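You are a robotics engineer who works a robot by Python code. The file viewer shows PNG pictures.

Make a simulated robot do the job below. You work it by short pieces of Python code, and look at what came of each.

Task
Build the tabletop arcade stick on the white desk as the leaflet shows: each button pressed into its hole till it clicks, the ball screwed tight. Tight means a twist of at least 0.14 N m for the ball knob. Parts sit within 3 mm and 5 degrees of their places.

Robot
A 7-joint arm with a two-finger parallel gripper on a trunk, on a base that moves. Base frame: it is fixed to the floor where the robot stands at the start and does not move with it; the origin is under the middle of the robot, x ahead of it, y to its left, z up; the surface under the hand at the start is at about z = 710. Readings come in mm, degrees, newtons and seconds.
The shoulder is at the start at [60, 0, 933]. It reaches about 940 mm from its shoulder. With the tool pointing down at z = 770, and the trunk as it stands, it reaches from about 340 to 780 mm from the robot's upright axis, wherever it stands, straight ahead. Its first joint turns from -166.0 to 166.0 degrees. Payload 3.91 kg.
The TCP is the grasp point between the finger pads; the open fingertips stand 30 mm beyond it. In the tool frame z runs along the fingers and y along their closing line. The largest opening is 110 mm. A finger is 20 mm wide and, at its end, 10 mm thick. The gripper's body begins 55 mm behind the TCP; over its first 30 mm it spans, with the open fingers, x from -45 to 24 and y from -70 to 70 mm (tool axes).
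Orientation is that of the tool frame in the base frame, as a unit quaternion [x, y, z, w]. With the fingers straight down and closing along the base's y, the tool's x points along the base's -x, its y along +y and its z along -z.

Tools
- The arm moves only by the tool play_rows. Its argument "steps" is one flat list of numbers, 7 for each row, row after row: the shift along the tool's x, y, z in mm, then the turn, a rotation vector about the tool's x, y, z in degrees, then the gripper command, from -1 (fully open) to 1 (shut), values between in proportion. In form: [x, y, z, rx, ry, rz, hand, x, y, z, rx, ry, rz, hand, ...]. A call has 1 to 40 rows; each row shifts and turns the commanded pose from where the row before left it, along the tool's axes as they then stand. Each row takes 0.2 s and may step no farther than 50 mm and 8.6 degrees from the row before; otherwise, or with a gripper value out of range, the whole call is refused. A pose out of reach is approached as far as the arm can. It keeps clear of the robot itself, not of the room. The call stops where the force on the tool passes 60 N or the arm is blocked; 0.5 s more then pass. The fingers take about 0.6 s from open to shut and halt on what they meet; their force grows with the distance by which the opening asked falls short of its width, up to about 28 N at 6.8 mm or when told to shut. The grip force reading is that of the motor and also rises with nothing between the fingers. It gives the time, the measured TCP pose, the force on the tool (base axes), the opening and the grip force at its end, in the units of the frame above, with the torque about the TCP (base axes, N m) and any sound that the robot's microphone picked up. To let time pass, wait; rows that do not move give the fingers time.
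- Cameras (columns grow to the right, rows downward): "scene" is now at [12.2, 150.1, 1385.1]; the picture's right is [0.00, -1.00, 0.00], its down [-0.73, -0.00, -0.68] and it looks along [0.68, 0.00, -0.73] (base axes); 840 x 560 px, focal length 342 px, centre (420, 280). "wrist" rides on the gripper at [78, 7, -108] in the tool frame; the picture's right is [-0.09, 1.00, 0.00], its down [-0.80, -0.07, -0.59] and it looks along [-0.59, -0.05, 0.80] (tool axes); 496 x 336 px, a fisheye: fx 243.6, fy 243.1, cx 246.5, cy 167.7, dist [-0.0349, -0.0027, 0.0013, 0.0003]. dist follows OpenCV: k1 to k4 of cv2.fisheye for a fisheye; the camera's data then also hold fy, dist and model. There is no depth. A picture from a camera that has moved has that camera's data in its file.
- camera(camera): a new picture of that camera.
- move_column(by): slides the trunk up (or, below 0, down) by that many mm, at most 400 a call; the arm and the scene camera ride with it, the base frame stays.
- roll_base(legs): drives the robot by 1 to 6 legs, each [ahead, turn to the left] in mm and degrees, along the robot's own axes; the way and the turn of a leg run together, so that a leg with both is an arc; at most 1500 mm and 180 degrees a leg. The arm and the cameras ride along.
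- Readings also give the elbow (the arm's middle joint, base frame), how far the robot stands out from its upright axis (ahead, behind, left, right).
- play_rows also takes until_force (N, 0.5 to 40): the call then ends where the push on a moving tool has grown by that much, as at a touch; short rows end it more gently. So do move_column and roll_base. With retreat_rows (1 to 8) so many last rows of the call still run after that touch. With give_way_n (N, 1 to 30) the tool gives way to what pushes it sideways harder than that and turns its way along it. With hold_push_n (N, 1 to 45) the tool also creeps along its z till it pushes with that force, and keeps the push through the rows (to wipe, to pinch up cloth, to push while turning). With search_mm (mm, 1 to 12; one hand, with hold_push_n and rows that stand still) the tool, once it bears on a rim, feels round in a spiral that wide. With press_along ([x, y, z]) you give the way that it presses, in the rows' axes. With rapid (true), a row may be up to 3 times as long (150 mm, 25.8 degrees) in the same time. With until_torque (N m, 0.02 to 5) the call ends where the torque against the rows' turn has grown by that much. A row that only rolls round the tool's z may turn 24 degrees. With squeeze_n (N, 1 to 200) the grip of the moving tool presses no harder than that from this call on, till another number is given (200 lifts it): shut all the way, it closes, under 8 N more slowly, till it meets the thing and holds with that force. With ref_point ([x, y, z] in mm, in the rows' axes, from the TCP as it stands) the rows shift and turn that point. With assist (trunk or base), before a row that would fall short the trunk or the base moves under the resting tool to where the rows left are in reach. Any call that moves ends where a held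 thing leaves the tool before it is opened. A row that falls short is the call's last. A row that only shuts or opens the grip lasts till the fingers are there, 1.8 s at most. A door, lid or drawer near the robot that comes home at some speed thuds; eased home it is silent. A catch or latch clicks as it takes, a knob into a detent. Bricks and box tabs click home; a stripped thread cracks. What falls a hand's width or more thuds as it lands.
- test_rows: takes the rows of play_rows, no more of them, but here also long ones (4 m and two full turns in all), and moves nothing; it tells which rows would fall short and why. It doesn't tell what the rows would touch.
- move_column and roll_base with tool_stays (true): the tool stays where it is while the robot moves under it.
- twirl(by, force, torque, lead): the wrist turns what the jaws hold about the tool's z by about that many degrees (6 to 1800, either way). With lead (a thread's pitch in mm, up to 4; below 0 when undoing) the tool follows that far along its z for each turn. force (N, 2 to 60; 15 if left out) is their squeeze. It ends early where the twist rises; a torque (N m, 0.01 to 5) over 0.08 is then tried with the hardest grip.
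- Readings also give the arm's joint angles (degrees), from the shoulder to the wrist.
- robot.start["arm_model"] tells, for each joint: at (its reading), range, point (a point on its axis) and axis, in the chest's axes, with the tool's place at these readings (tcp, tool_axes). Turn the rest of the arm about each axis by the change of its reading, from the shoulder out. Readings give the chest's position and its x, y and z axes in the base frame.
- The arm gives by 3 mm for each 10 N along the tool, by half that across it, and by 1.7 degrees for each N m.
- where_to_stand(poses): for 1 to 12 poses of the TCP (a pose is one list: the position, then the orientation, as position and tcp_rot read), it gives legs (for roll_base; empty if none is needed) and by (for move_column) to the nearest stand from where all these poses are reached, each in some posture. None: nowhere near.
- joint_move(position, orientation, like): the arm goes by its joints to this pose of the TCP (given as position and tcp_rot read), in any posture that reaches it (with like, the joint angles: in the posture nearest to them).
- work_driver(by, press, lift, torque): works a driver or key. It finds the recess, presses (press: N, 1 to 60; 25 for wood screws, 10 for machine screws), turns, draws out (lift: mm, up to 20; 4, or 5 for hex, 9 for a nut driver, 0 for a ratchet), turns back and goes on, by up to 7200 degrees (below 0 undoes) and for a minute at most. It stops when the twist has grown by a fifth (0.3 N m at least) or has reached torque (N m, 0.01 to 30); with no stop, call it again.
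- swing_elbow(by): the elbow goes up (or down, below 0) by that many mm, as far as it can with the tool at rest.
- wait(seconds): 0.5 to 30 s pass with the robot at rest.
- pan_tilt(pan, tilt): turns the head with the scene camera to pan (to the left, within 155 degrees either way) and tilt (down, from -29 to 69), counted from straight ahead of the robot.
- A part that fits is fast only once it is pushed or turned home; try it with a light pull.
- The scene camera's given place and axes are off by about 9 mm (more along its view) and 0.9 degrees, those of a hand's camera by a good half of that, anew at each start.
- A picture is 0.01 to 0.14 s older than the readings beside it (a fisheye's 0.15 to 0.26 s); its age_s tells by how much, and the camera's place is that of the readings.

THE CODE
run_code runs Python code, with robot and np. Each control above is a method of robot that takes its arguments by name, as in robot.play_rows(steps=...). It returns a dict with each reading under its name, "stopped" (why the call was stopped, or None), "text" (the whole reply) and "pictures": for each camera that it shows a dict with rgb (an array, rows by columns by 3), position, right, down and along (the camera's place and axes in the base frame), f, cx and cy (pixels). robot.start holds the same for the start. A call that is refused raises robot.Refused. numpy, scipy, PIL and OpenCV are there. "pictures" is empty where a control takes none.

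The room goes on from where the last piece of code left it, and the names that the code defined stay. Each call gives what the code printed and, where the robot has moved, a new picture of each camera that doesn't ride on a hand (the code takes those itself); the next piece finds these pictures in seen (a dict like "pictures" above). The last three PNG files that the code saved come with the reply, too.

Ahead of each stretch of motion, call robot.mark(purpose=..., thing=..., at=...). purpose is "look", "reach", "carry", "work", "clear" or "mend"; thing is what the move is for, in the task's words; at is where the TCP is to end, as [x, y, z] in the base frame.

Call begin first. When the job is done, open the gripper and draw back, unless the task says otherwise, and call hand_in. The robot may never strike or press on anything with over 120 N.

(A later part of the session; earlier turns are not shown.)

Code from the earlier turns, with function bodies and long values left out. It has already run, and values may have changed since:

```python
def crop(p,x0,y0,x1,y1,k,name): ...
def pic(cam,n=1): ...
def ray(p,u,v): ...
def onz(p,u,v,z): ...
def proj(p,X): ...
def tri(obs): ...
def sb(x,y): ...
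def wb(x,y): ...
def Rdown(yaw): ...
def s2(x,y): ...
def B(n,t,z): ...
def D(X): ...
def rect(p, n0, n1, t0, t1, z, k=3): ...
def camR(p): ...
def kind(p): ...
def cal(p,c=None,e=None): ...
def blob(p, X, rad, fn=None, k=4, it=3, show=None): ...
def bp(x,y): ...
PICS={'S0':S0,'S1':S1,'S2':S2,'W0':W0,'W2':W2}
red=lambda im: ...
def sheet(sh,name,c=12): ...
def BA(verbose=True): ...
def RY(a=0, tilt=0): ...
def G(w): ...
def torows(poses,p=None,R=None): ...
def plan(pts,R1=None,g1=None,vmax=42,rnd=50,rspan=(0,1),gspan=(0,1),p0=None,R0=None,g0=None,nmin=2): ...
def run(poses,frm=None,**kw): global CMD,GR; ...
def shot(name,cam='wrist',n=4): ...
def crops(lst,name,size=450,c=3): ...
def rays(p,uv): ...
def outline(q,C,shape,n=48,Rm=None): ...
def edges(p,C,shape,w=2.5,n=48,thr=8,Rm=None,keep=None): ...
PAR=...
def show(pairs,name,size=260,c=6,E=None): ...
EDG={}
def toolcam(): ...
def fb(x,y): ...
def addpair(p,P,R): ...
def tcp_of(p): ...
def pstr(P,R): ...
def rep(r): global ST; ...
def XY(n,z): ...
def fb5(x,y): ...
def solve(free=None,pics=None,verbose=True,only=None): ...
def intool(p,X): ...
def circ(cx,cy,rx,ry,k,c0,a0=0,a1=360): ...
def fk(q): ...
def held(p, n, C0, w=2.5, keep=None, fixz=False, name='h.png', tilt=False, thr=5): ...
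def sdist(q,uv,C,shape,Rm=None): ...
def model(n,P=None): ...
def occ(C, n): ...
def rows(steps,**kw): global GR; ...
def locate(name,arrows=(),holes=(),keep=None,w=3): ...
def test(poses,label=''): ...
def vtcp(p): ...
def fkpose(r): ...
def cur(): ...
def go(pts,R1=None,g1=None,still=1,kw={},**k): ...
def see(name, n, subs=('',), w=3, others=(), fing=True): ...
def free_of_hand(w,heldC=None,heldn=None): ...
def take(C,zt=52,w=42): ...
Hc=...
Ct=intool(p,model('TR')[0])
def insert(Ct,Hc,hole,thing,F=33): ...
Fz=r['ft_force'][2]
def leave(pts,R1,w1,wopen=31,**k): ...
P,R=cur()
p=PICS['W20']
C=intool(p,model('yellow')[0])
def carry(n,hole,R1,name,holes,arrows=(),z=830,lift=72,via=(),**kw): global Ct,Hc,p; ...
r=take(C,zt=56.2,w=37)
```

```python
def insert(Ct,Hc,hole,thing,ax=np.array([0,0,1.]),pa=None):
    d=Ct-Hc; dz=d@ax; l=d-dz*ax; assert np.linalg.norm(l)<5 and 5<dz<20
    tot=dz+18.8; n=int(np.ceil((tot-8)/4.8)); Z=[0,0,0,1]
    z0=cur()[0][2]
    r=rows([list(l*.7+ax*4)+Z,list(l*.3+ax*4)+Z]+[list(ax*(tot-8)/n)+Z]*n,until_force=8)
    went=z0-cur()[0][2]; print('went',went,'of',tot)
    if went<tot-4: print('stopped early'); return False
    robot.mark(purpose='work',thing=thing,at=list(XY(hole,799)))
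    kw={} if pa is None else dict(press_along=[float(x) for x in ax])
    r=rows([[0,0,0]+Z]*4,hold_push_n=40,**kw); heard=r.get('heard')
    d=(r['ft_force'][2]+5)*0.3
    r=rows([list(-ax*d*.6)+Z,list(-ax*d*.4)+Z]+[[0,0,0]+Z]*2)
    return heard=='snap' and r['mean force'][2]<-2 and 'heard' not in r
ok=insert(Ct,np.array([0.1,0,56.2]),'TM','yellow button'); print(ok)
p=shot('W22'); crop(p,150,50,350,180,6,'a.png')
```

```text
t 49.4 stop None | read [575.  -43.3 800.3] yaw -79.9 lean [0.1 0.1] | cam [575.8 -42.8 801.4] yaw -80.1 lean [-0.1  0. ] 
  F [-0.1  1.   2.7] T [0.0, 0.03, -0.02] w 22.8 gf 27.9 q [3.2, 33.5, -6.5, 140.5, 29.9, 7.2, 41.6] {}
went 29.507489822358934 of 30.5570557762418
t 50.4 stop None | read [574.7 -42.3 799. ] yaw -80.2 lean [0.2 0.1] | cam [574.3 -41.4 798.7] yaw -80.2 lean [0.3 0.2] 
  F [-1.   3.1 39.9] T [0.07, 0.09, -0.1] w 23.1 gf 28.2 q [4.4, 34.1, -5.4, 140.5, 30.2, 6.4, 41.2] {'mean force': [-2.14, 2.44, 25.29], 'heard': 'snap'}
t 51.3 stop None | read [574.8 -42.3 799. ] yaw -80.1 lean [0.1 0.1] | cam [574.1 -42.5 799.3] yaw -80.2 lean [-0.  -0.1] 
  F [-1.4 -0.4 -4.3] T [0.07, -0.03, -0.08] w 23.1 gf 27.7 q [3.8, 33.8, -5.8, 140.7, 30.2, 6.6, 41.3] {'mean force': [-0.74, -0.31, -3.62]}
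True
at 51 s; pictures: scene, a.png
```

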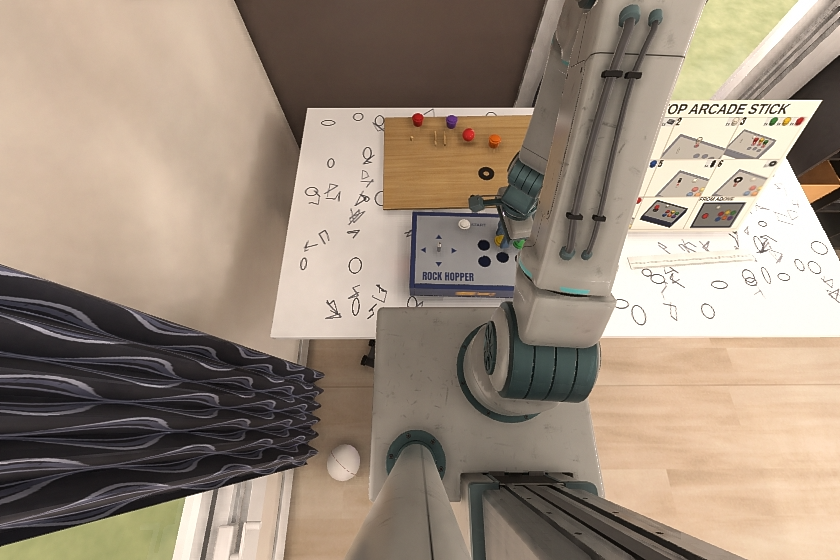

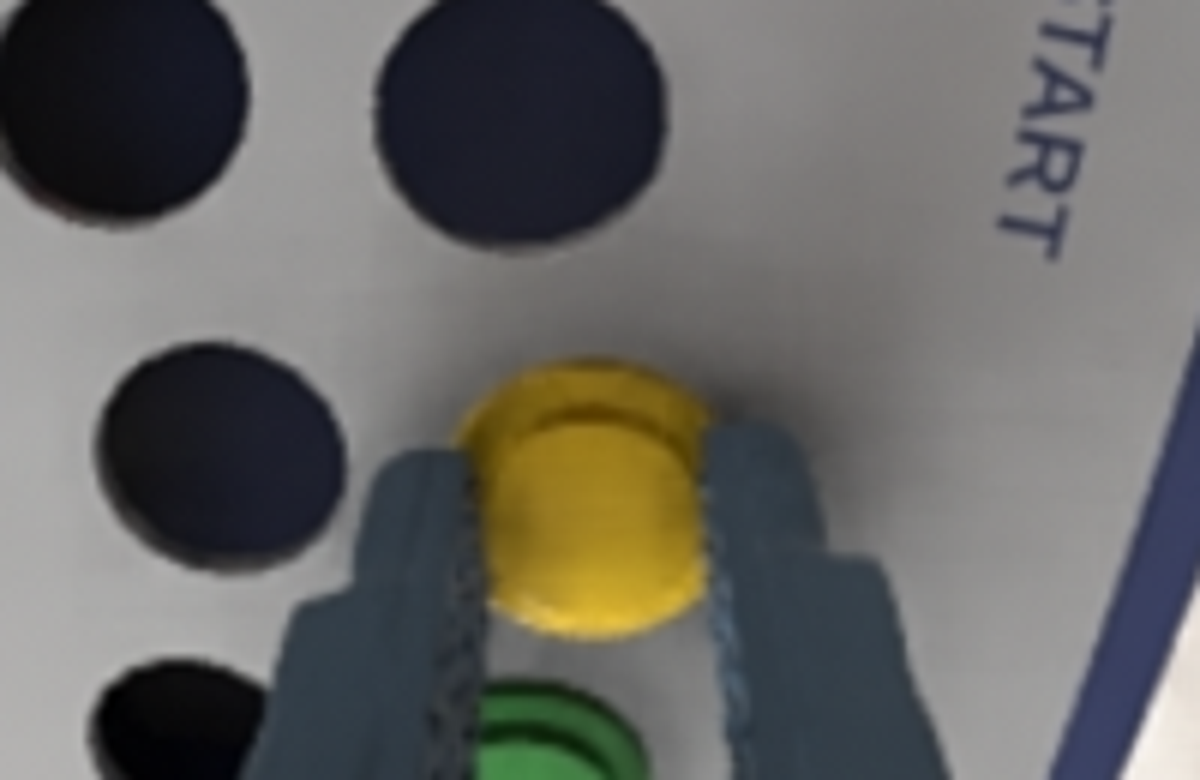

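```python
R1=RY(11,5); Tg=XY('red',PAR['zmat'][0]+23.8)-R1.apply([0,0,32.8])
robot.mark(purpose='reach',thing='red button',at=list(Tg))
P,R=cur()
r=leave([P+[0,0,40],Tg+B(-25,-5,50),Tg+[0,0,16]],R1,44,rnd=35)
C=see('W23','red',('.fl','.cap'),others=('purple','ball','orange')); crop(PICS['W23'],0,0,496,240,2.6,'a.png')
print(r['stands out'],r['chest position'])
```

```text
aim [987.1 153.5 789.2]
t 55.8 stop None | read [985.2 154.8 789.6] yaw 11.1 lean [4.9 1. ] | cam [986.6 154.  790.7] yaw 11.0 lean [4.9 0.9] 
  F [ 1.5  0.1 -1. ] T [-0.01, 0.04, -0.02] w 43.2 gf 0.1 q [-11.2, 78.7, 0.9, 33.3, -1.0, 63.1, 0.6] {}
  est [985.8 154.1 789.4]
eW23 [ 0.06 -1.27  0.23  0.12 -0.14  0.01] [0.29 0.32 0.3  0.09 0.08 0.07]
red [990.08 153.74] [0.21 0.2 ]
in tool [ 1.8 -0.5 72.8] vision tcp [985.6 153.6 789.5]
[824.0, 257.0, 258.0, 258.0] [191.0, 71.8, 1052.1]
at 56 s; pictures: scene, b.png, a.png
```

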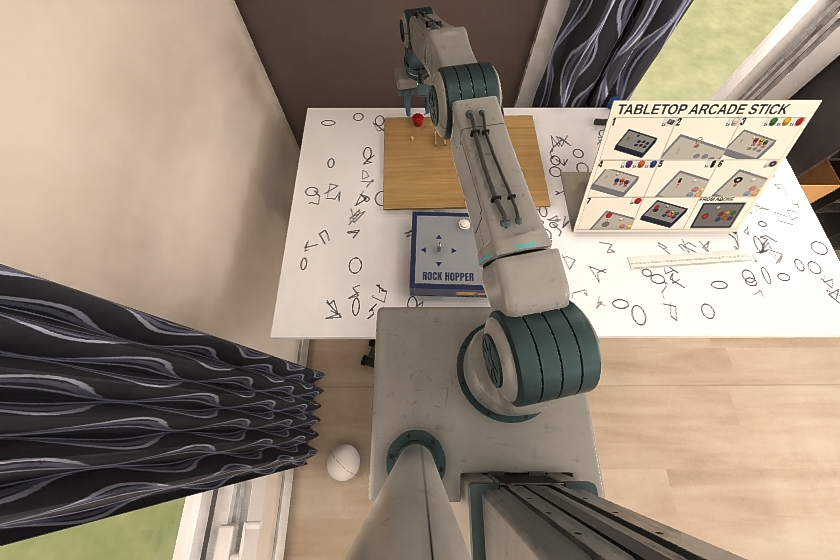

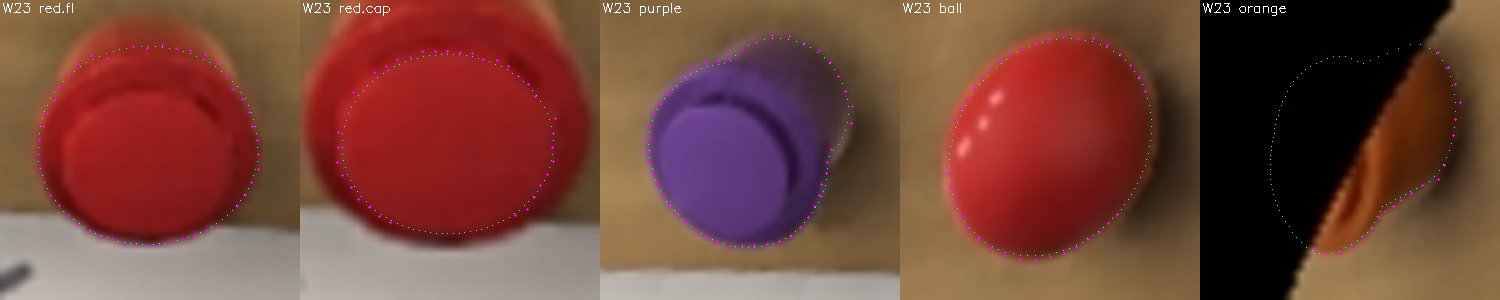

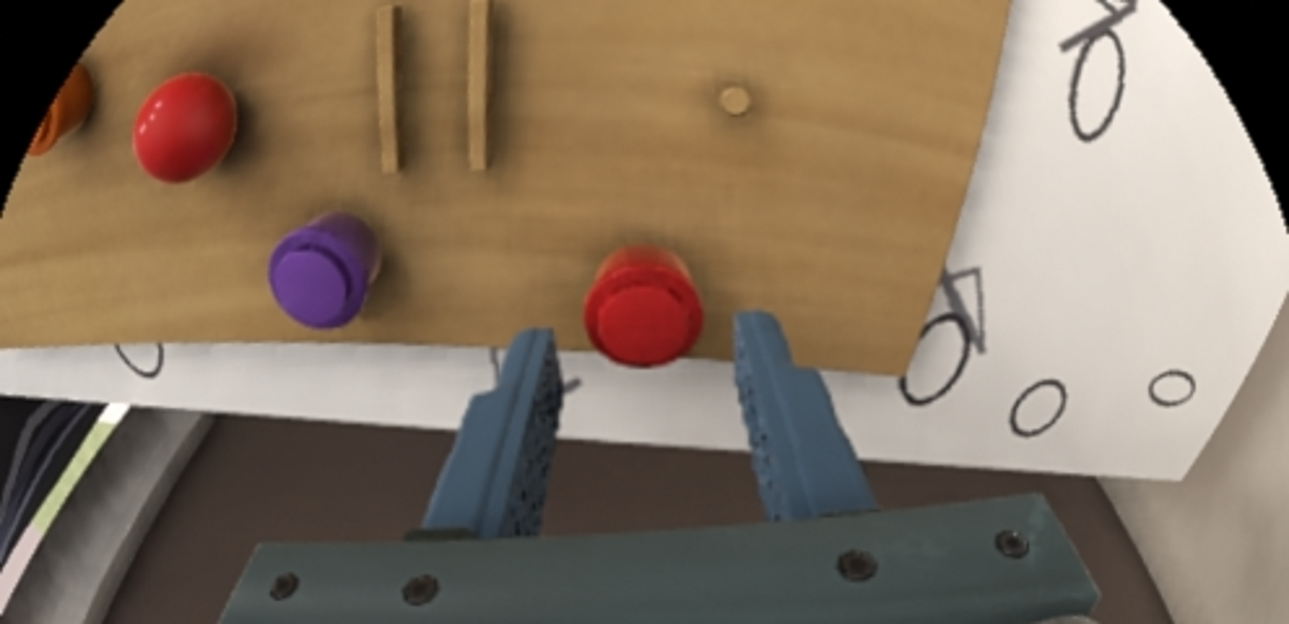

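```python
EDG.pop(('W23','orange'))
ax=np.array([np.sin(np.radians(5)),0,np.cos(np.radians(5))]); Hc=np.array([0,0,32.8])+23.7*ax
r=take(C-[Hc[0],0,0],zt=Hc[2],w=37)
if 22<r['width']<25:
    R1=RY(-70,5); T=XY('TL',PAR['zpan'][0]+11)-R1.apply(Hc)
    robot.mark(purpose='carry',thing='red button',at=list(T-[0,0,30]))
    P,R=cur()
    r=go([P+B(-5,0,62),B(700,40,846),T+[0,0,14],T],R1,1,rnd=40)
    p=shot('W24'); crop(p,0,0,496,240,2.6,'a.png'); crop(p,190,80,310,170,6,'b.png')
    locate('W24',('aR',),('TL','BL','BM'),keep=free_of_hand(p['w'],Hc,'red')); Ct=intool(p,model('TL')[0]); print(Ct, Ct-Hc-((Ct-Hc)@ax)*ax)
    print(held(p,'red.cap',[0,0,56.5],w=1.5,fixz=True,keep=free_of_hand(p['w'])))
```

```text
t 56.9 stop None | read [988.3 153.2 774.8] yaw 11.1 lean [4.8 0.9] | cam [989.1 152.2 774.1] yaw 11.0 lean [4.9 1. ] 
  F [-0.3 -0.6  2. ] T [-0.04, -0.04, 0.0] w 23.4 gf 28.1 q [-11.3, 81.5, 0.9, 30.0, -1.1, 63.6, 0.6] {'mean force': [0.37, 0.08, 0.78]}
aim [564.1   3.8 830. ]
t 60.7 stop None | read [563.    3.7 830.1] yaw -69.8 lean [ 1.6 -4.8] | cam [565.    2.  830.6] yaw -69.8 lean [ 1.6 -4.8] 
  F [1.  0.5 0.9] T [0.0, 0.0, -0.01] w 23.4 gf 28.0 q [-17.0, 27.8, -15.9, 144.7, 20.0, 7.5, 52.8] {}
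  fk [563.5   3.5 827.7] est [563.8   3.1 829.4]
eW24 [ 0.38 -1.69 -1.41  0.08  0.03  0.01] [0.29 0.32 0.27 0.09 0.08 0.08]
[ 2.7 -0.6 67.8] [-0.4 -0.6  0. ]
[-0.   0.2 56.5]
at 61 s; pictures: scene, a.png, b.png, h.png
```

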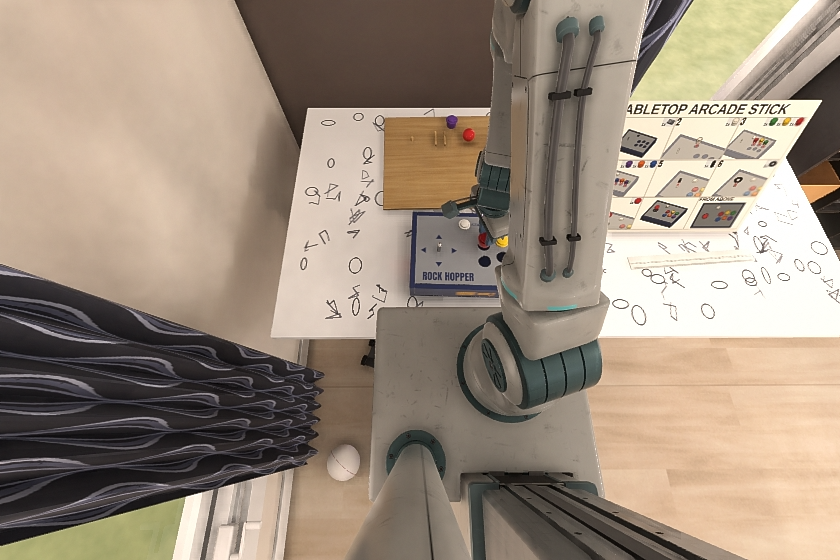

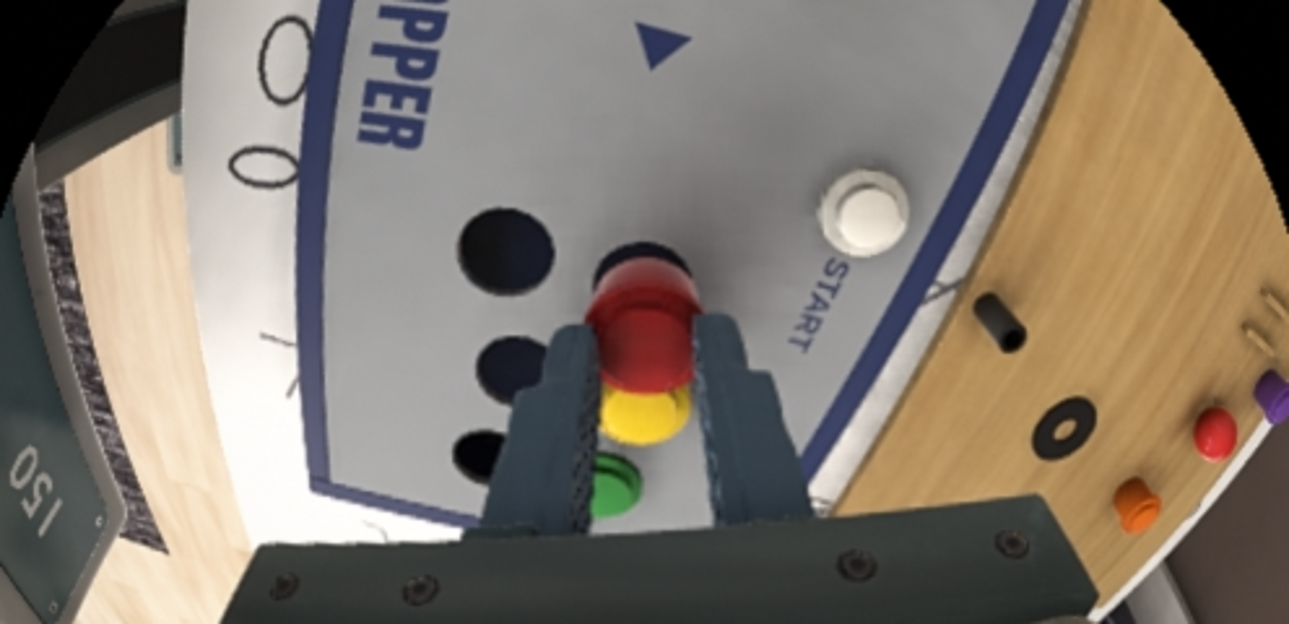

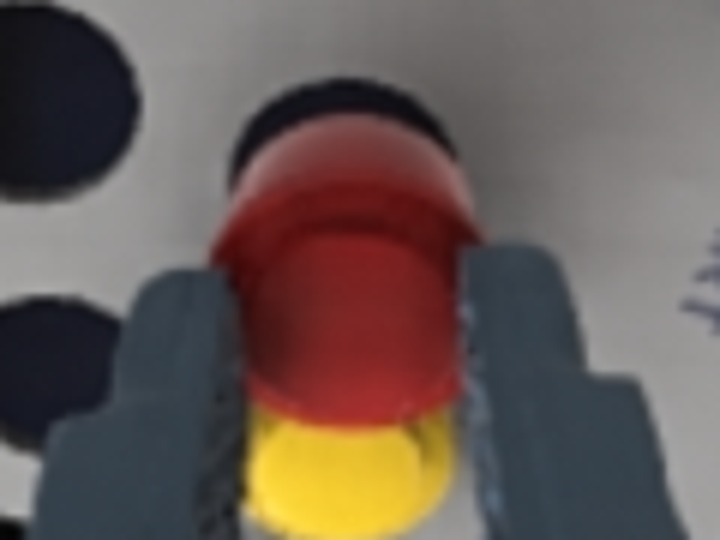

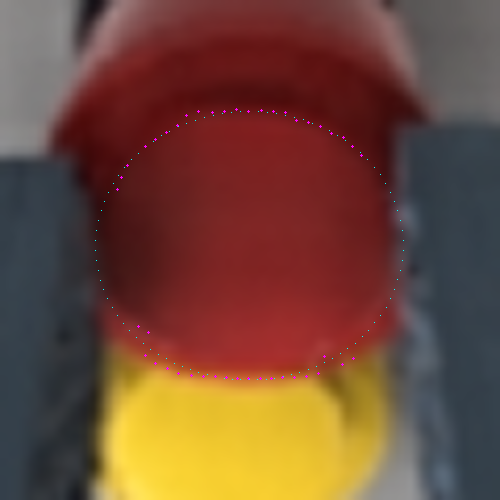

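```python
ok=insert(Ct,Hc,'TL','red button',ax=ax,pa=True); print(ok)
p=shot('W25'); crop(p,120,40,380,200,5,'a.png')
```

```text
t 62.6 stop None | read [563.    3.1 801.6] yaw -69.8 lean [ 1.6 -4.9] | cam [564.    1.7 801.2] yaw -69.8 lean [ 1.6 -4.9] 
  F [-0.7 -3.   3.5] T [-0.06, -0.02, 0.01] w 23.4 gf 28.1 q [-12.1, 33.1, -10.4, 144.2, 21.3, 2.0, 51.8] {}
went 28.856709603240915 of 30.211247811608658
t 63.6 stop None | read [562.7   2.2 799.6] yaw -69.8 lean [ 1.7 -4.7] | cam [564.2   2.4 799.6] yaw -69.7 lean [ 1.9 -4.8] 
  F [-3.8 -4.2 38.9] T [-0.04, 0.13, 0.12] w 22.9 gf 27.7 q [-11.1, 33.7, -9.6, 144.0, 21.3, 1.4, 51.5] {'mean force': [-1.32, -5.24, 27.56], 'heard': 'snap'}
t 64.5 stop None | read [562.9   2.2 799.7] yaw -69.6 lean [ 1.6 -4.7] | cam [562.9   1.9 799.9] yaw -69.8 lean [ 1.5 -4.7] 
  F [-3.6 -4.  -3.4] T [0.0, 0.05, 0.11] w 22.8 gf 28.2 q [-11.3, 33.4, -9.8, 144.1, 21.3, 1.8, 51.4] {'mean force': [-1.78, -4.78, -3.47]}
True
at 65 s; pictures: scene, a.png
```

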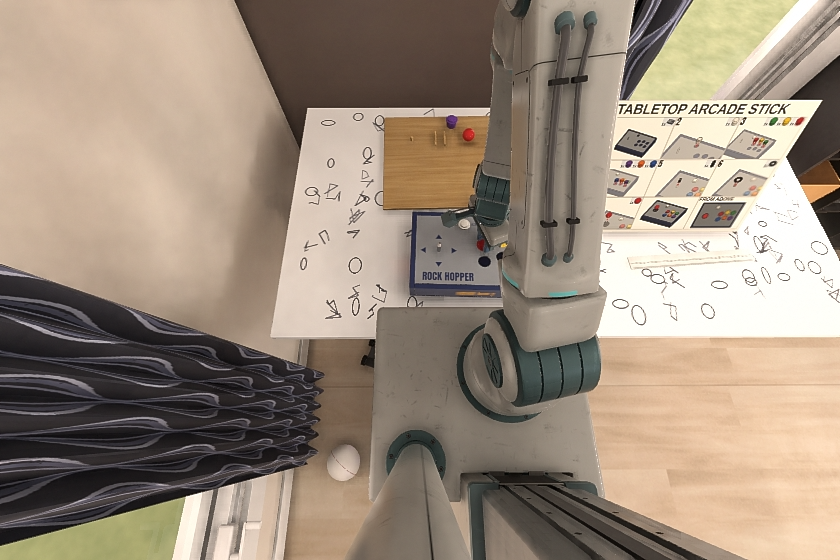

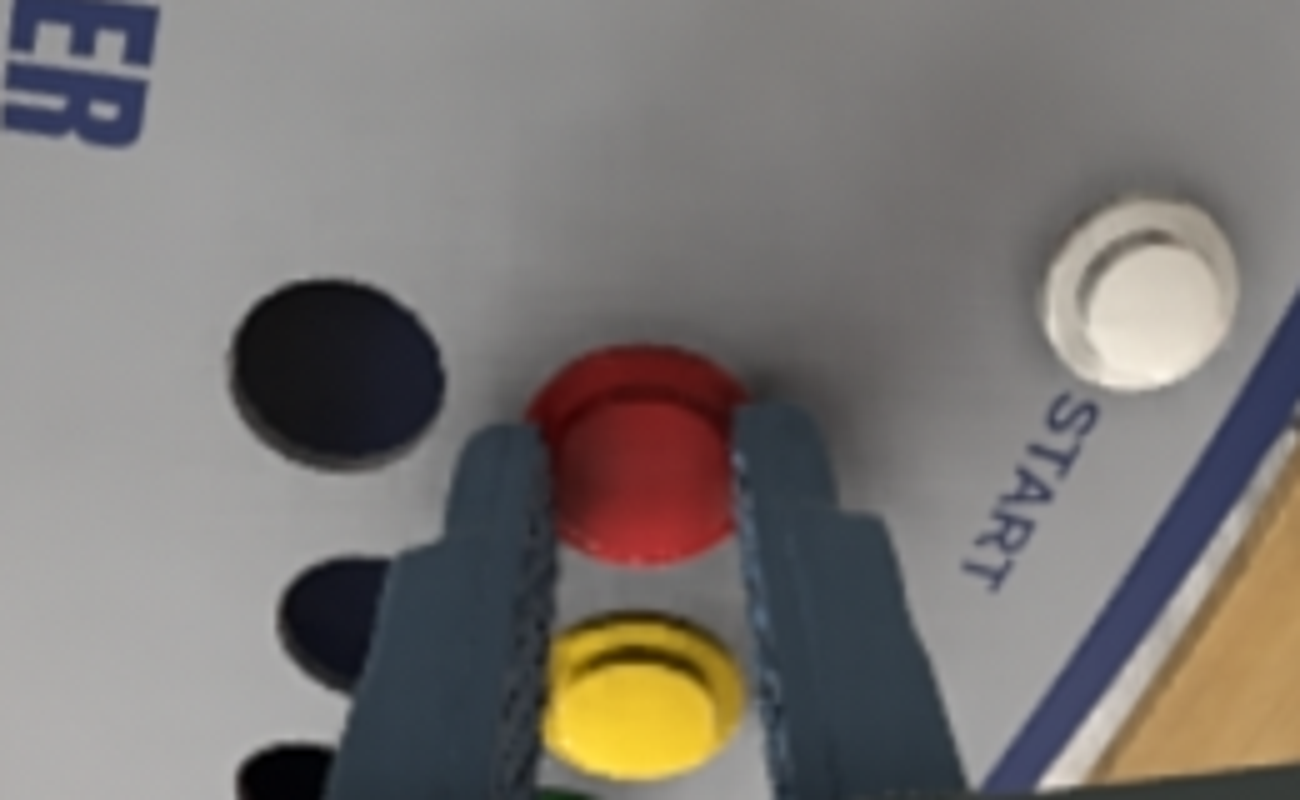

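```python
robot.mark(purpose='reach',thing='purple button',at=list(XY('purple',773)))
P,R=cur()
r=leave([P+[0,0,40],XY('purple',825)+B(-20,0,0),XY('purple',789)],RY(0),44,rnd=35)
C=see('W26','purple',('.fl','.cap'),others=('ball','orange')); crop(PICS['W26'],0,0,496,240,2.6,'a.png')
```

```text
aim [982.8  56.9 789. ]
t 68.9 stop None | read [983.1  58.  791.5] yaw -0.3 lean [ 0.1 -0.1] | cam [984.2  57.8 792.3] yaw -0.3 lean [ 0.2 -0.1] 
  F [-0.5 -0.6  0.2] T [0.0, -0.01, -0.03] w 43.9 gf 0.0 q [-4.1, 79.0, -0.3, 32.2, 0.1, 68.7, 4.2] {}
  est [983.4  57.5 791.5]
eW26 [-0.22 -1.65  1.35  0.13 -0.08 -0.08] [0.27 0.28 0.25 0.09 0.08 0.06]
purple [982.63  56.86] [0.1  0.09]
in tool [ 0.7 -0.3 73.4] vision tcp [983.3  57.4 790.1]
at 69 s; pictures: scene, b.png, a.png
```

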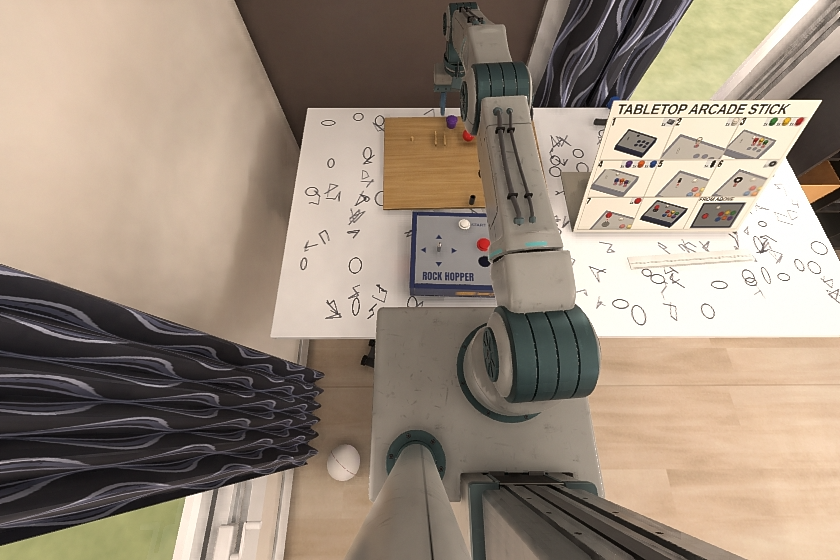

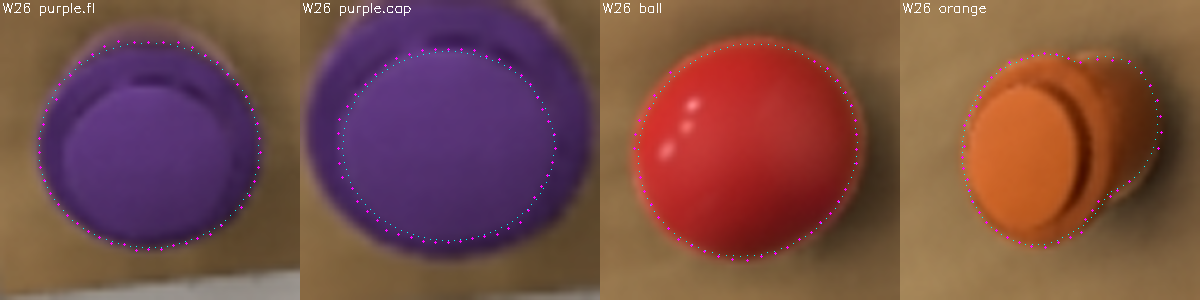

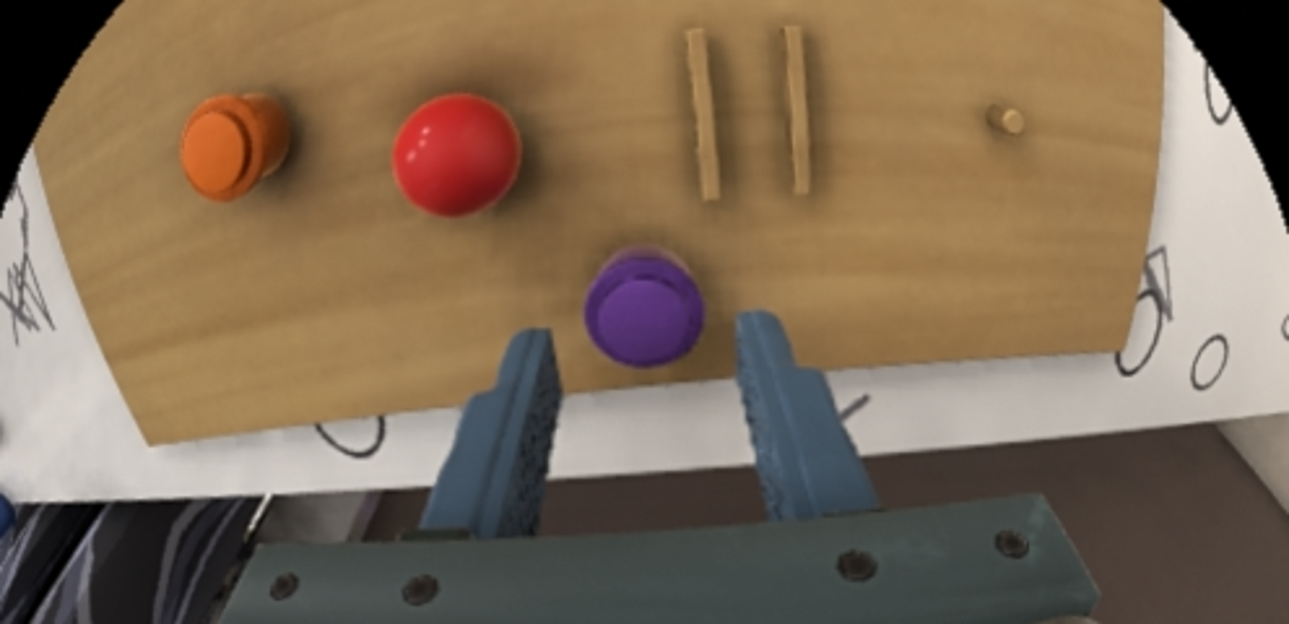

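```python
C[2]=0.6*C[2]+0.4*(cur()[0][2]-PAR['zmat'][0])
r=take(C,zt=56.2,w=37)
if 22<r['width']<25:
    p=shot('W27g'); Hc=held(p,'purple.cap',[0,0,56.2],w=1.5,fixz=True,keep=free_of_hand(p['w']),name=None); print(Hc)
    robot.mark(purpose='carry',thing='purple button',at=list(XY('BR',799)))
    rep(robot.move_column(by=105))
    R1=RY(0); T=XY('BR',830)-R1.apply([Hc[0],0,0])
    test([(T+[0,0,16],R1),(T,R1),(T-[0,0,32],R1)])
    r=go([T+B(25,8,20),T],R1,1,rnd=40)
    p=shot('W27'); crop(p,0,0,496,240,2.6,'a.png')
    Hc=held(p,'purple.cap',Hc,w=1.5,fixz=True,keep=free_of_hand(p['w'])); print(Hc)
    locate('W27',('aD','aR'),('BR','BL','BM'),keep=free_of_hand(p['w'],Hc,'purple')); Ct=intool(p,model('BR')[0]); print(Ct)
```

```text
t 70.0 stop None | read [983.2  56.5 774.1] yaw -0.3 lean [ 0.1 -0.1] | cam [984.1  56.9 775.4] yaw -0.4 lean [ 0.1 -0.3] 
  F [ 0.5 -0.1  1.9] T [-0.05, 0.02, 0.02] w 23.2 gf 28.0 q [-4.1, 81.2, -0.3, 30.4, 0.1, 68.3, 4.2] {'mean force': [0.15, 0.02, 0.88]}
[-0.4 -1.  56.2]
t 71.7 stop None | read [982.7  57.3 877.7] yaw -0.3 lean [ 0.1 -0.1] | cam [983.1  57.  878. ] yaw -0.3 lean [ 0.2 -0.2] 
  F [ 0.7  0.1 -1. ] T [0.01, -0.01, 0.01] w 22.9 gf 27.9 q [-3.7, 81.3, 1.2, 30.8, -1.5, 67.8, 4.6] {}
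 -> every row is in reach
aim [528.1 -81.9 830. ]
t 75.3 stop None | read [528.4 -82.5 831.2] yaw 0.3 lean [0.2 0.4] | cam [528.4 -82.4 830.9] yaw 0.3 lean [0.3 0.3] 
  F [-0.4 -0.1  0.2] T [0.0, -0.02, 0.01] w 22.9 gf 28.3 q [17.3, 47.9, -1.9, 142.9, -9.6, -11.0, -9.5] {}
  fk [527.9 -82.5 829.6] est [528.2 -82.5 830.6]
[-0.5 -0.7 56.2]
eW27 [ 0.75  2.39  0.19 -0.11 -0.02  0.01] [0.27 0.32 0.31 0.09 0.08 0.05]
[ 2.6 -0.4 69.7]
at 75 s; pictures: scene, a.png, h.png
```

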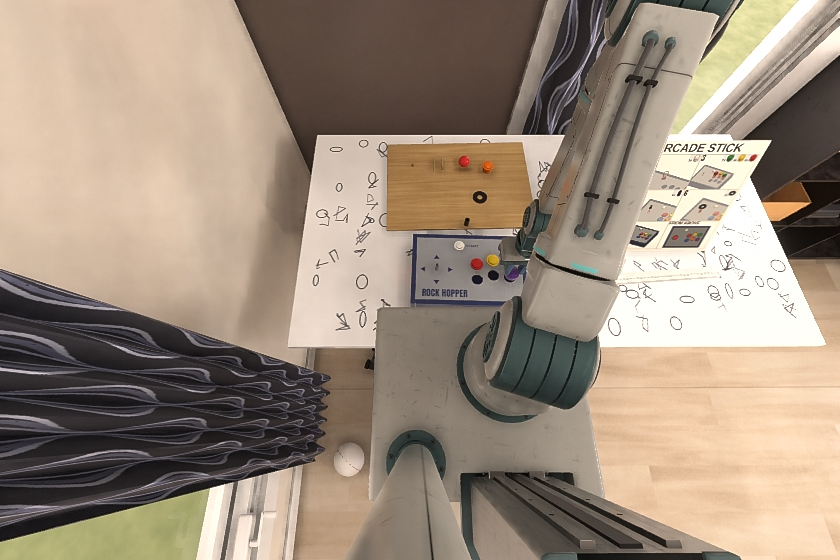

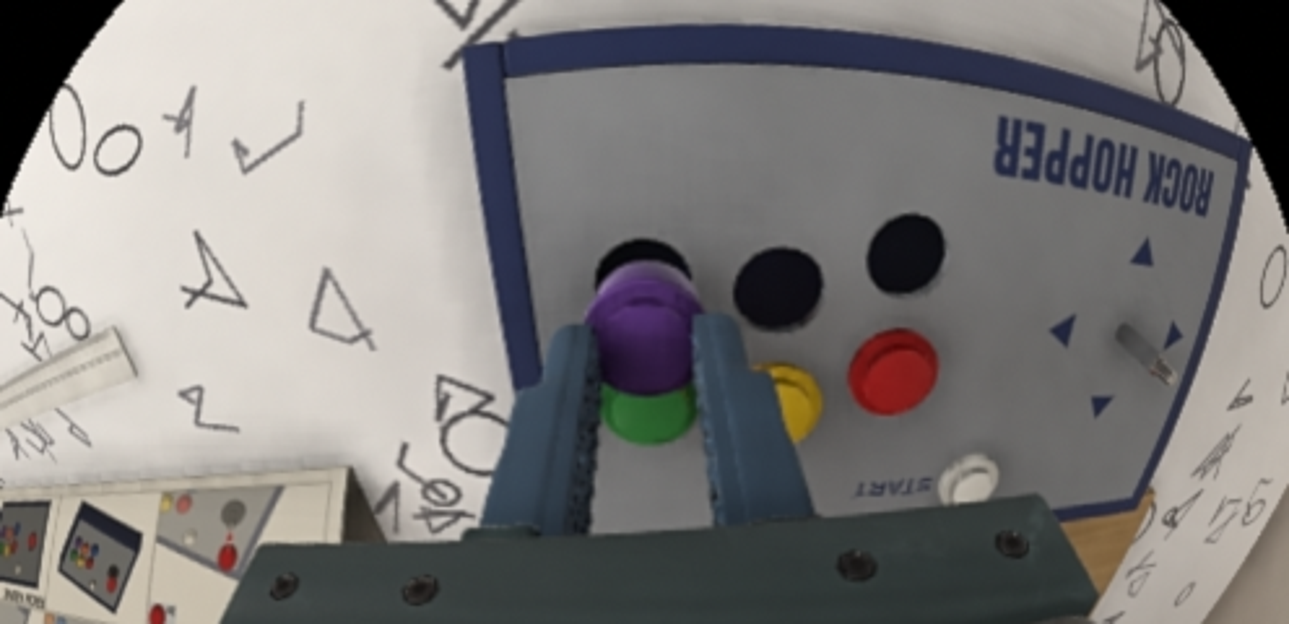

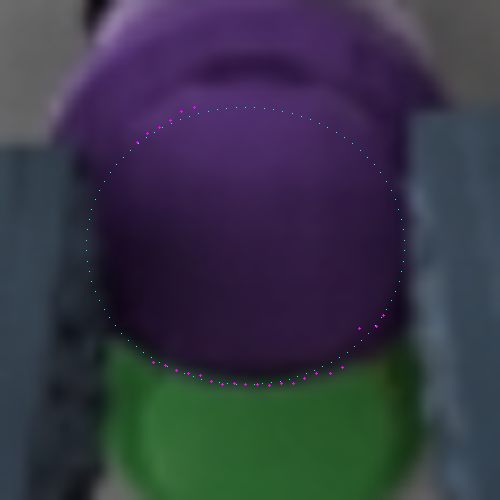

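```python
k=free_of_hand(p['w'])
print(held(p,'purple.fl',[1.3,0,56.5],w=1.5,fixz=True,keep=k,name='a.png'),held(p,'purple.cap',[1.3,0,56.5],w=1.,fixz=True,keep=k,name='b.png'))
print(held(PICS['W21'],'yellow.fl',[0,0,56.2],w=1.5,fixz=True,keep=k,name='c.png'))
locate('W22',(),('TL','BL','BM'),keep=k); print(intool(PICS['W22'],model('TM')[0]),held(PICS['W22'],'yellow.fl',[0,0,55.3],w=1.5,fixz=True,keep=k,name=None))
```

```text
[ 1.3  0.6 56.5] [ 1.2  0.8 56.5]
[ 0.  -0.2 56.2]
eW22 [ 1.56 -1.36 -0.47  0.05  0.06  0.04] [0.25 0.26 0.2  0.09 0.09 0.08]
[-0.4  0.1 36.2] [-0.6  0.3 55.3]
at 75 s; pictures: a.png, b.png, c.png
```

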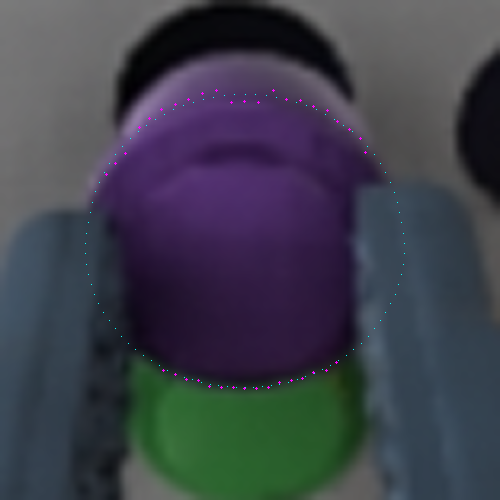

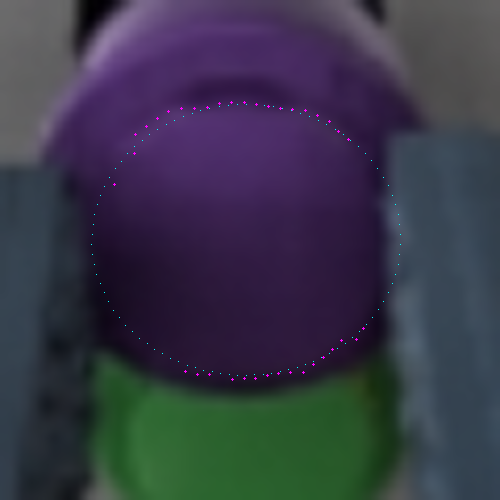

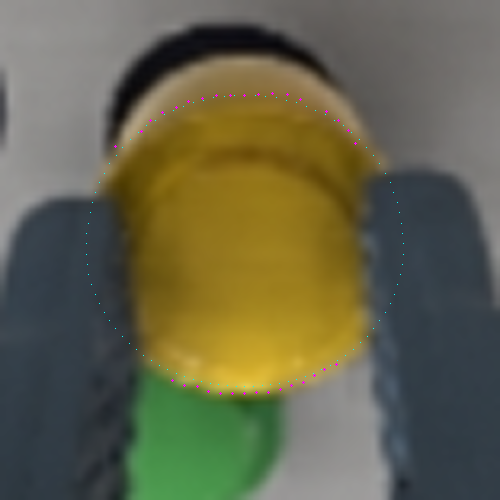

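```python
ok=insert(Ct,np.array([1.3,0,56.6]),'BR','purple button'); print(ok)
p=shot('W28'); crop(p,120,40,380,200,4,'c.png')
if ok:
    robot.mark(purpose='reach',thing='orange button',at=list(XY('orange',773)))
    P,R=cur()
    r=leave([P+[0,0,35],XY('orange',825)+B(-20,0,0),XY('orange',789)],RY(0),44,rnd=35)
    C=see('W29','orange',('.fl','.cap'),others=('ball','washer')); crop(PICS['W29'],0,0,496,336,2.6,'a.png')
```

```text
t 77.5 stop stopped in row 7: the force on the tool changed by as much as was asked; the commanded pose now lies on the row's line, as far along as the tool got | read [527.9 -81.2 801.1] yaw 0.3 lean [0.5 0. ] | cam [529.3 -83.  802. ] yaw 0.3 lean [0.4 0.1] 
  F [ 3.2  2.7 -0.4] T [-0.13, -0.13, 0.07] w 22.9 gf 28.2 q [16.4, 53.9, -2.6, 140.7, -9.1, -15.0, -9.6] {'heard': 'snap', 'stopped in row 7': "the force on the tool changed by as much as was asked; the commanded pose now lies on the row's line, as far along as the tool got"}
went 29.89139860090131 of 31.932517481555774
t 78.5 stop None | read [527.7 -82.5 798.5] yaw 0.4 lean [0.6 0.3] | cam [528.4 -82.  799.5] yaw 0.4 lean [0.5 0.3] 
  F [ 4.8  3.3 40.4] T [0.03, 0.02, 0.1] w 23.4 gf 27.9 q [16.7, 54.3, -2.4, 140.3, -9.3, -15.1, -9.7] {'mean force': [2.94, 4.27, 24.83]}
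t 79.4 stop None | read [527.8 -82.6 798.5] yaw 0.5 lean [0.4 0.3] | cam [528.4 -82.3 797.4] yaw 0.4 lean [0.4 0.4] 
  F [ 3.   3.3 -6. ] T [0.02, -0.05, 0.01] w 23.4 gf 28.0 q [16.7, 54.1, -2.4, 140.5, -9.3, -14.9, -9.6] {'mean force': [1.03, 3.02, -5.57]}
False
at 79 s; pictures: scene, c.png
```

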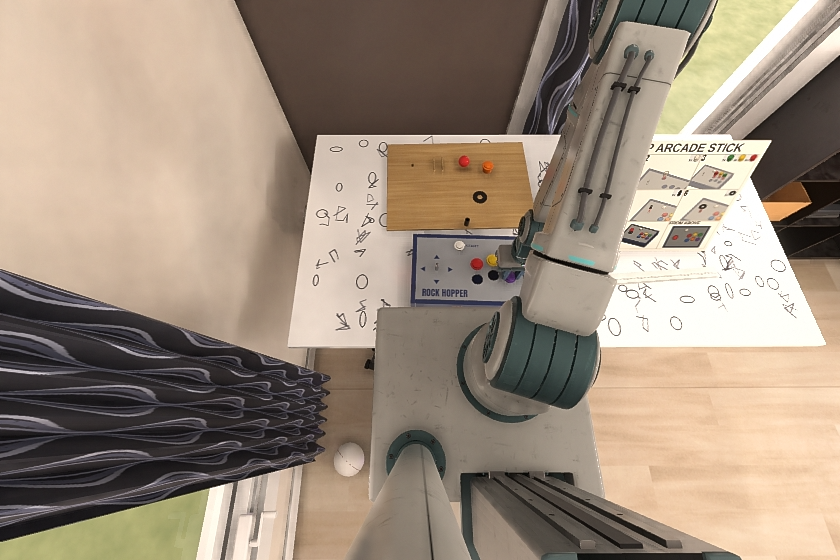

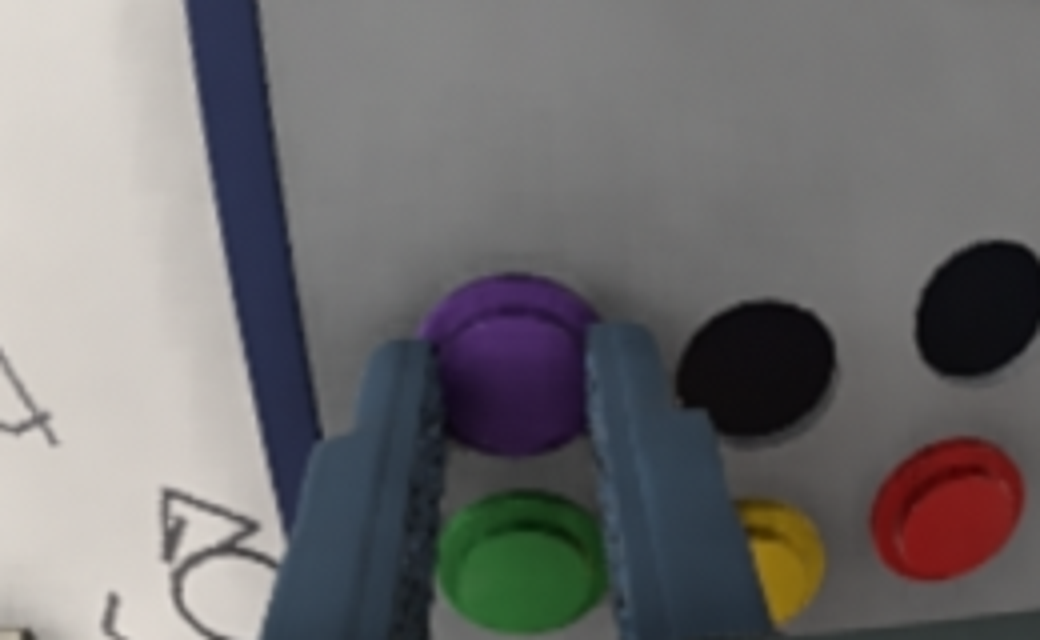

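```python
def insert(Ct,Hc,hole,thing,ax=np.array([0,0,1.]),pa=None):
    d=Ct-Hc; dz=d@ax; l=d-dz*ax; assert np.linalg.norm(l)<5 and 5<dz<20
    tot=dz+18.8-1.2; n=int(np.ceil((tot-8)/4.8)); Z=[0,0,0,1]
    z0=cur()[0][2]
    r=rows([list(l*.7+ax*4)+Z,list(l*.3+ax*4)+Z]+[list(ax*(tot-8)/n)+Z]*n,until_force=8); heard=r.get('heard')
    went=z0-cur()[0][2]; print('went',went,'of',tot)
    if went<tot-4: print('stopped early'); return False
    robot.mark(purpose='work',thing=thing,at=list(XY(hole,799)))
    kw={} if pa is None else dict(press_along=[float(x) for x in ax])
    r=rows([[0,0,0]+Z]*3,hold_push_n=35,**kw); heard=heard or r.get('heard')
    d=(r['ft_force'][2]+5)*0.3
    r=rows([list(-ax*d*.6)+Z,list(-ax*d*.4)+Z]+[[0,0,0]+Z]*2)
    return heard=='snap' and r['mean force'][2]<-2 and 'heard' not in r
robot.mark(purpose='reach',thing='orange button',at=list(XY('orange',773)))
P,R=cur()
r=leave([P+[0,0,35],XY('orange',825)+B(-20,0,0),XY('orange',789)],RY(0),44,rnd=35)
C=see('W29','orange',('.fl','.cap'),others=('ball','washer')); crop(PICS['W29'],0,0,496,336,2.6,'a.png')
```

```text
aim [909.3 -60.4 789. ]
t 83.7 stop None | read [908.6 -63.9 789.6] yaw -0.6 lean [-0.4 -0.1] | cam [909.4 -63.1 790.1] yaw -0.6 lean [-0.3  0. ] 
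  F [ 0.2 -0.8  0.5] T [0.02, -0.03, 0.02] w 43.0 gf 0.0 q [7.8, 75.7, 2.9, 59.9, -4.0, 44.8, -3.7] {}
  est [908.7 -63.9 789.1]
eW29 [-1.03 -1.05  0.62  0.1  -0.11 -0.05] [0.3  0.3  0.24 0.09 0.09 0.07]
orange [909.19 -60.43] [0.08 0.08]
in tool [-1.   4.  72.1] vision tcp [908.6 -64.3 788.9]
at 84 s; pictures: scene, b.png, a.png
```

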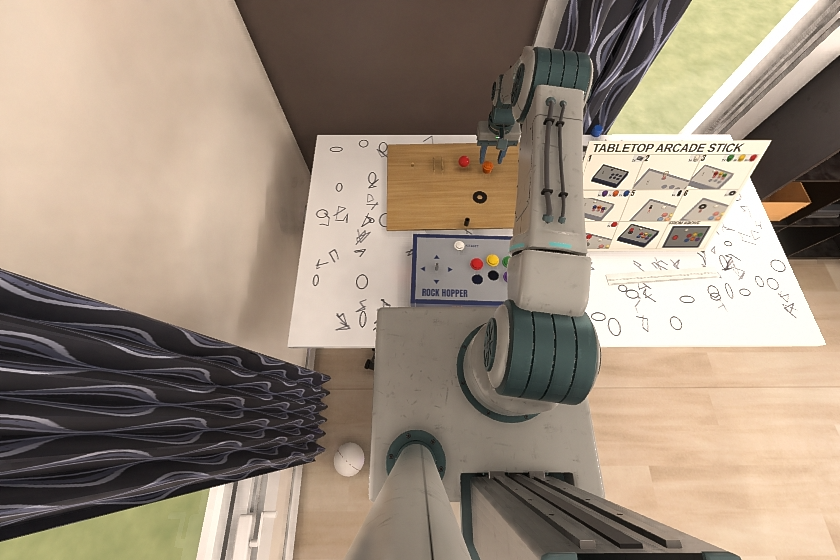

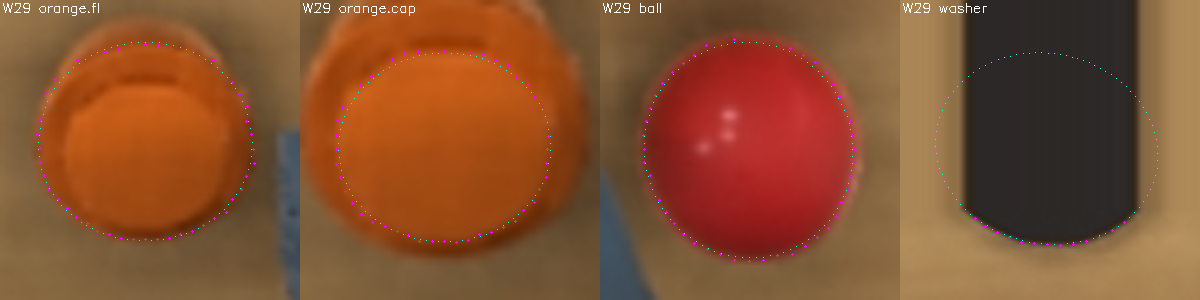

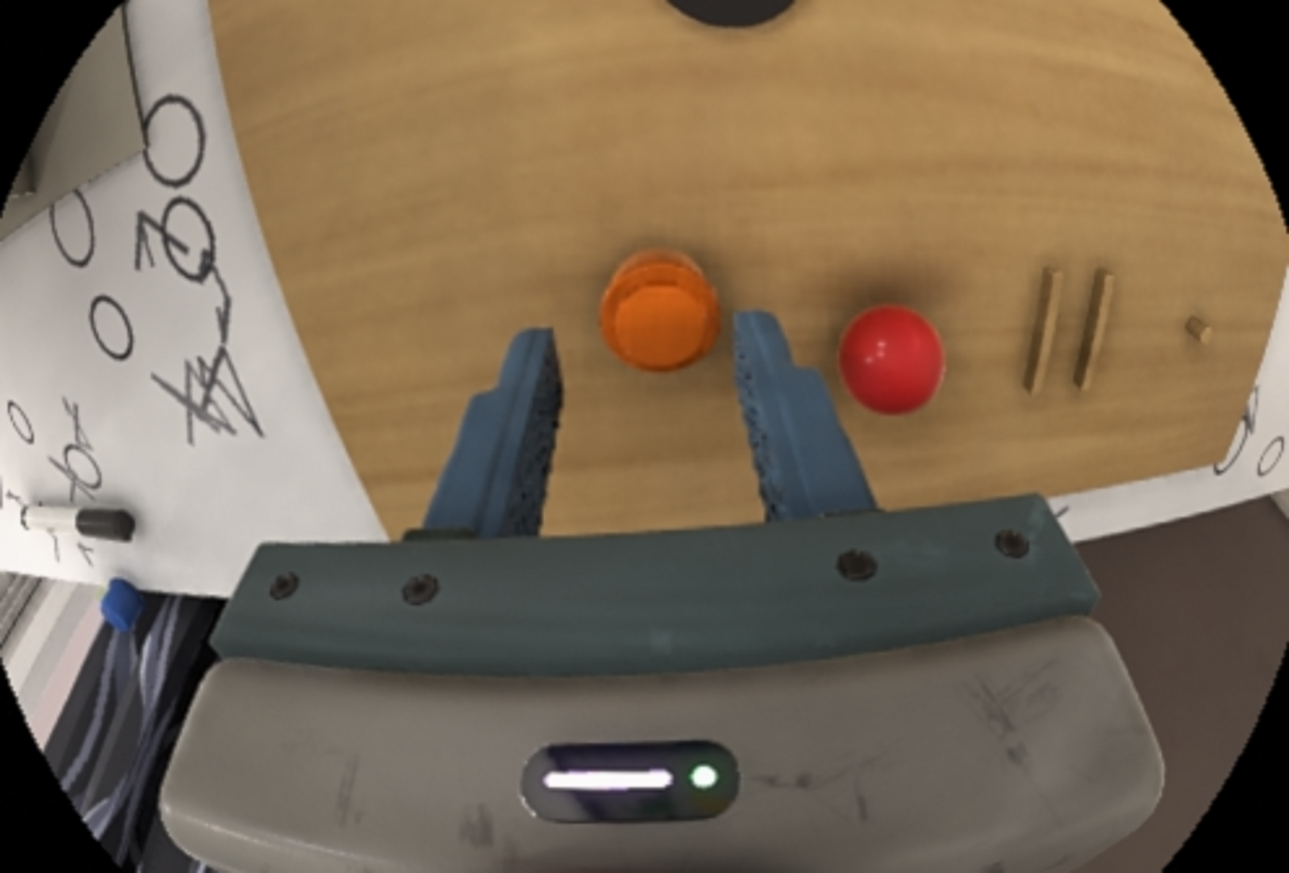

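```python
S4=shot('S4','scene')
r=take(C,zt=56.0,w=38)
if 22<r['width']<25:
    k=free_of_hand(23)
    p=shot('W30g'); Hc=held(p,'orange.fl',[0,0,56.2],w=1.5,fixz=True,keep=k,name=None); print(Hc)
    robot.mark(purpose='carry',thing='orange button',at=list(XY('BM',799)))
    R1=RY(25); T=XY('BM',830)-R1.apply([Hc[0],0,0])+B(-1.5,0,0); P,R=cur()
    r=go([P+[0,0,70],T+[0,0,18],T],R1,1,rnd=40)
    p=shot('W30'); crop(p,0,0,496,240,2.6,'a.png')
    Hc=held(p,'orange.fl',Hc,w=1.5,fixz=True,keep=k); print(Hc)
    locate('W30',('aD','aR'),('BL','BM'),keep=free_of_hand(p['w'],Hc,'orange')); Ct=intool(p,model('BM')[0]); print(Ct)
```

```text
t 85.0 stop None | read [908.8 -59.9 771.2] yaw -0.6 lean [-0.4 -0.1] | cam [911.4 -60.8 773.5] yaw -0.6 lean [-0.1 -0.1] 
  F [-0.   0.5  0.9] T [0.02, -0.02, 0.01] w 23.0 gf 27.9 q [7.4, 78.0, 2.8, 57.8, -4.0, 44.6, -3.4] {'mean force': [0.03, -0.02, -0.35]}
[ 0.3 -0.  56.2]
aim [532.6 -39.9 830. ]
t 88.3 stop None | read [531.2 -39.8 831. ] yaw 25.2 lean [-0.2 -0.2] | cam [532.  -39.9 831.9] yaw 25.2 lean [-0.2 -0.1] 
  F [ 0.1 -0.4  0.2] T [0.0, -0.04, -0.04] w 23.0 gf 27.4 q [5.4, 48.1, -4.7, 143.9, -15.7, -12.2, -18.6] {}
  fk [532.1 -41.1 828.9] est [531.8 -40.2 830.6]
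[ 0.4 -0.  56.2]
eW30 [-1.05  0.17  0.76  0.   -0.06 -0.06] [0.31 0.34 0.37 0.09 0.09 0.07]
[-1.4  0.4 68.7]
at 88 s; pictures: scene, a.png, h.png
```

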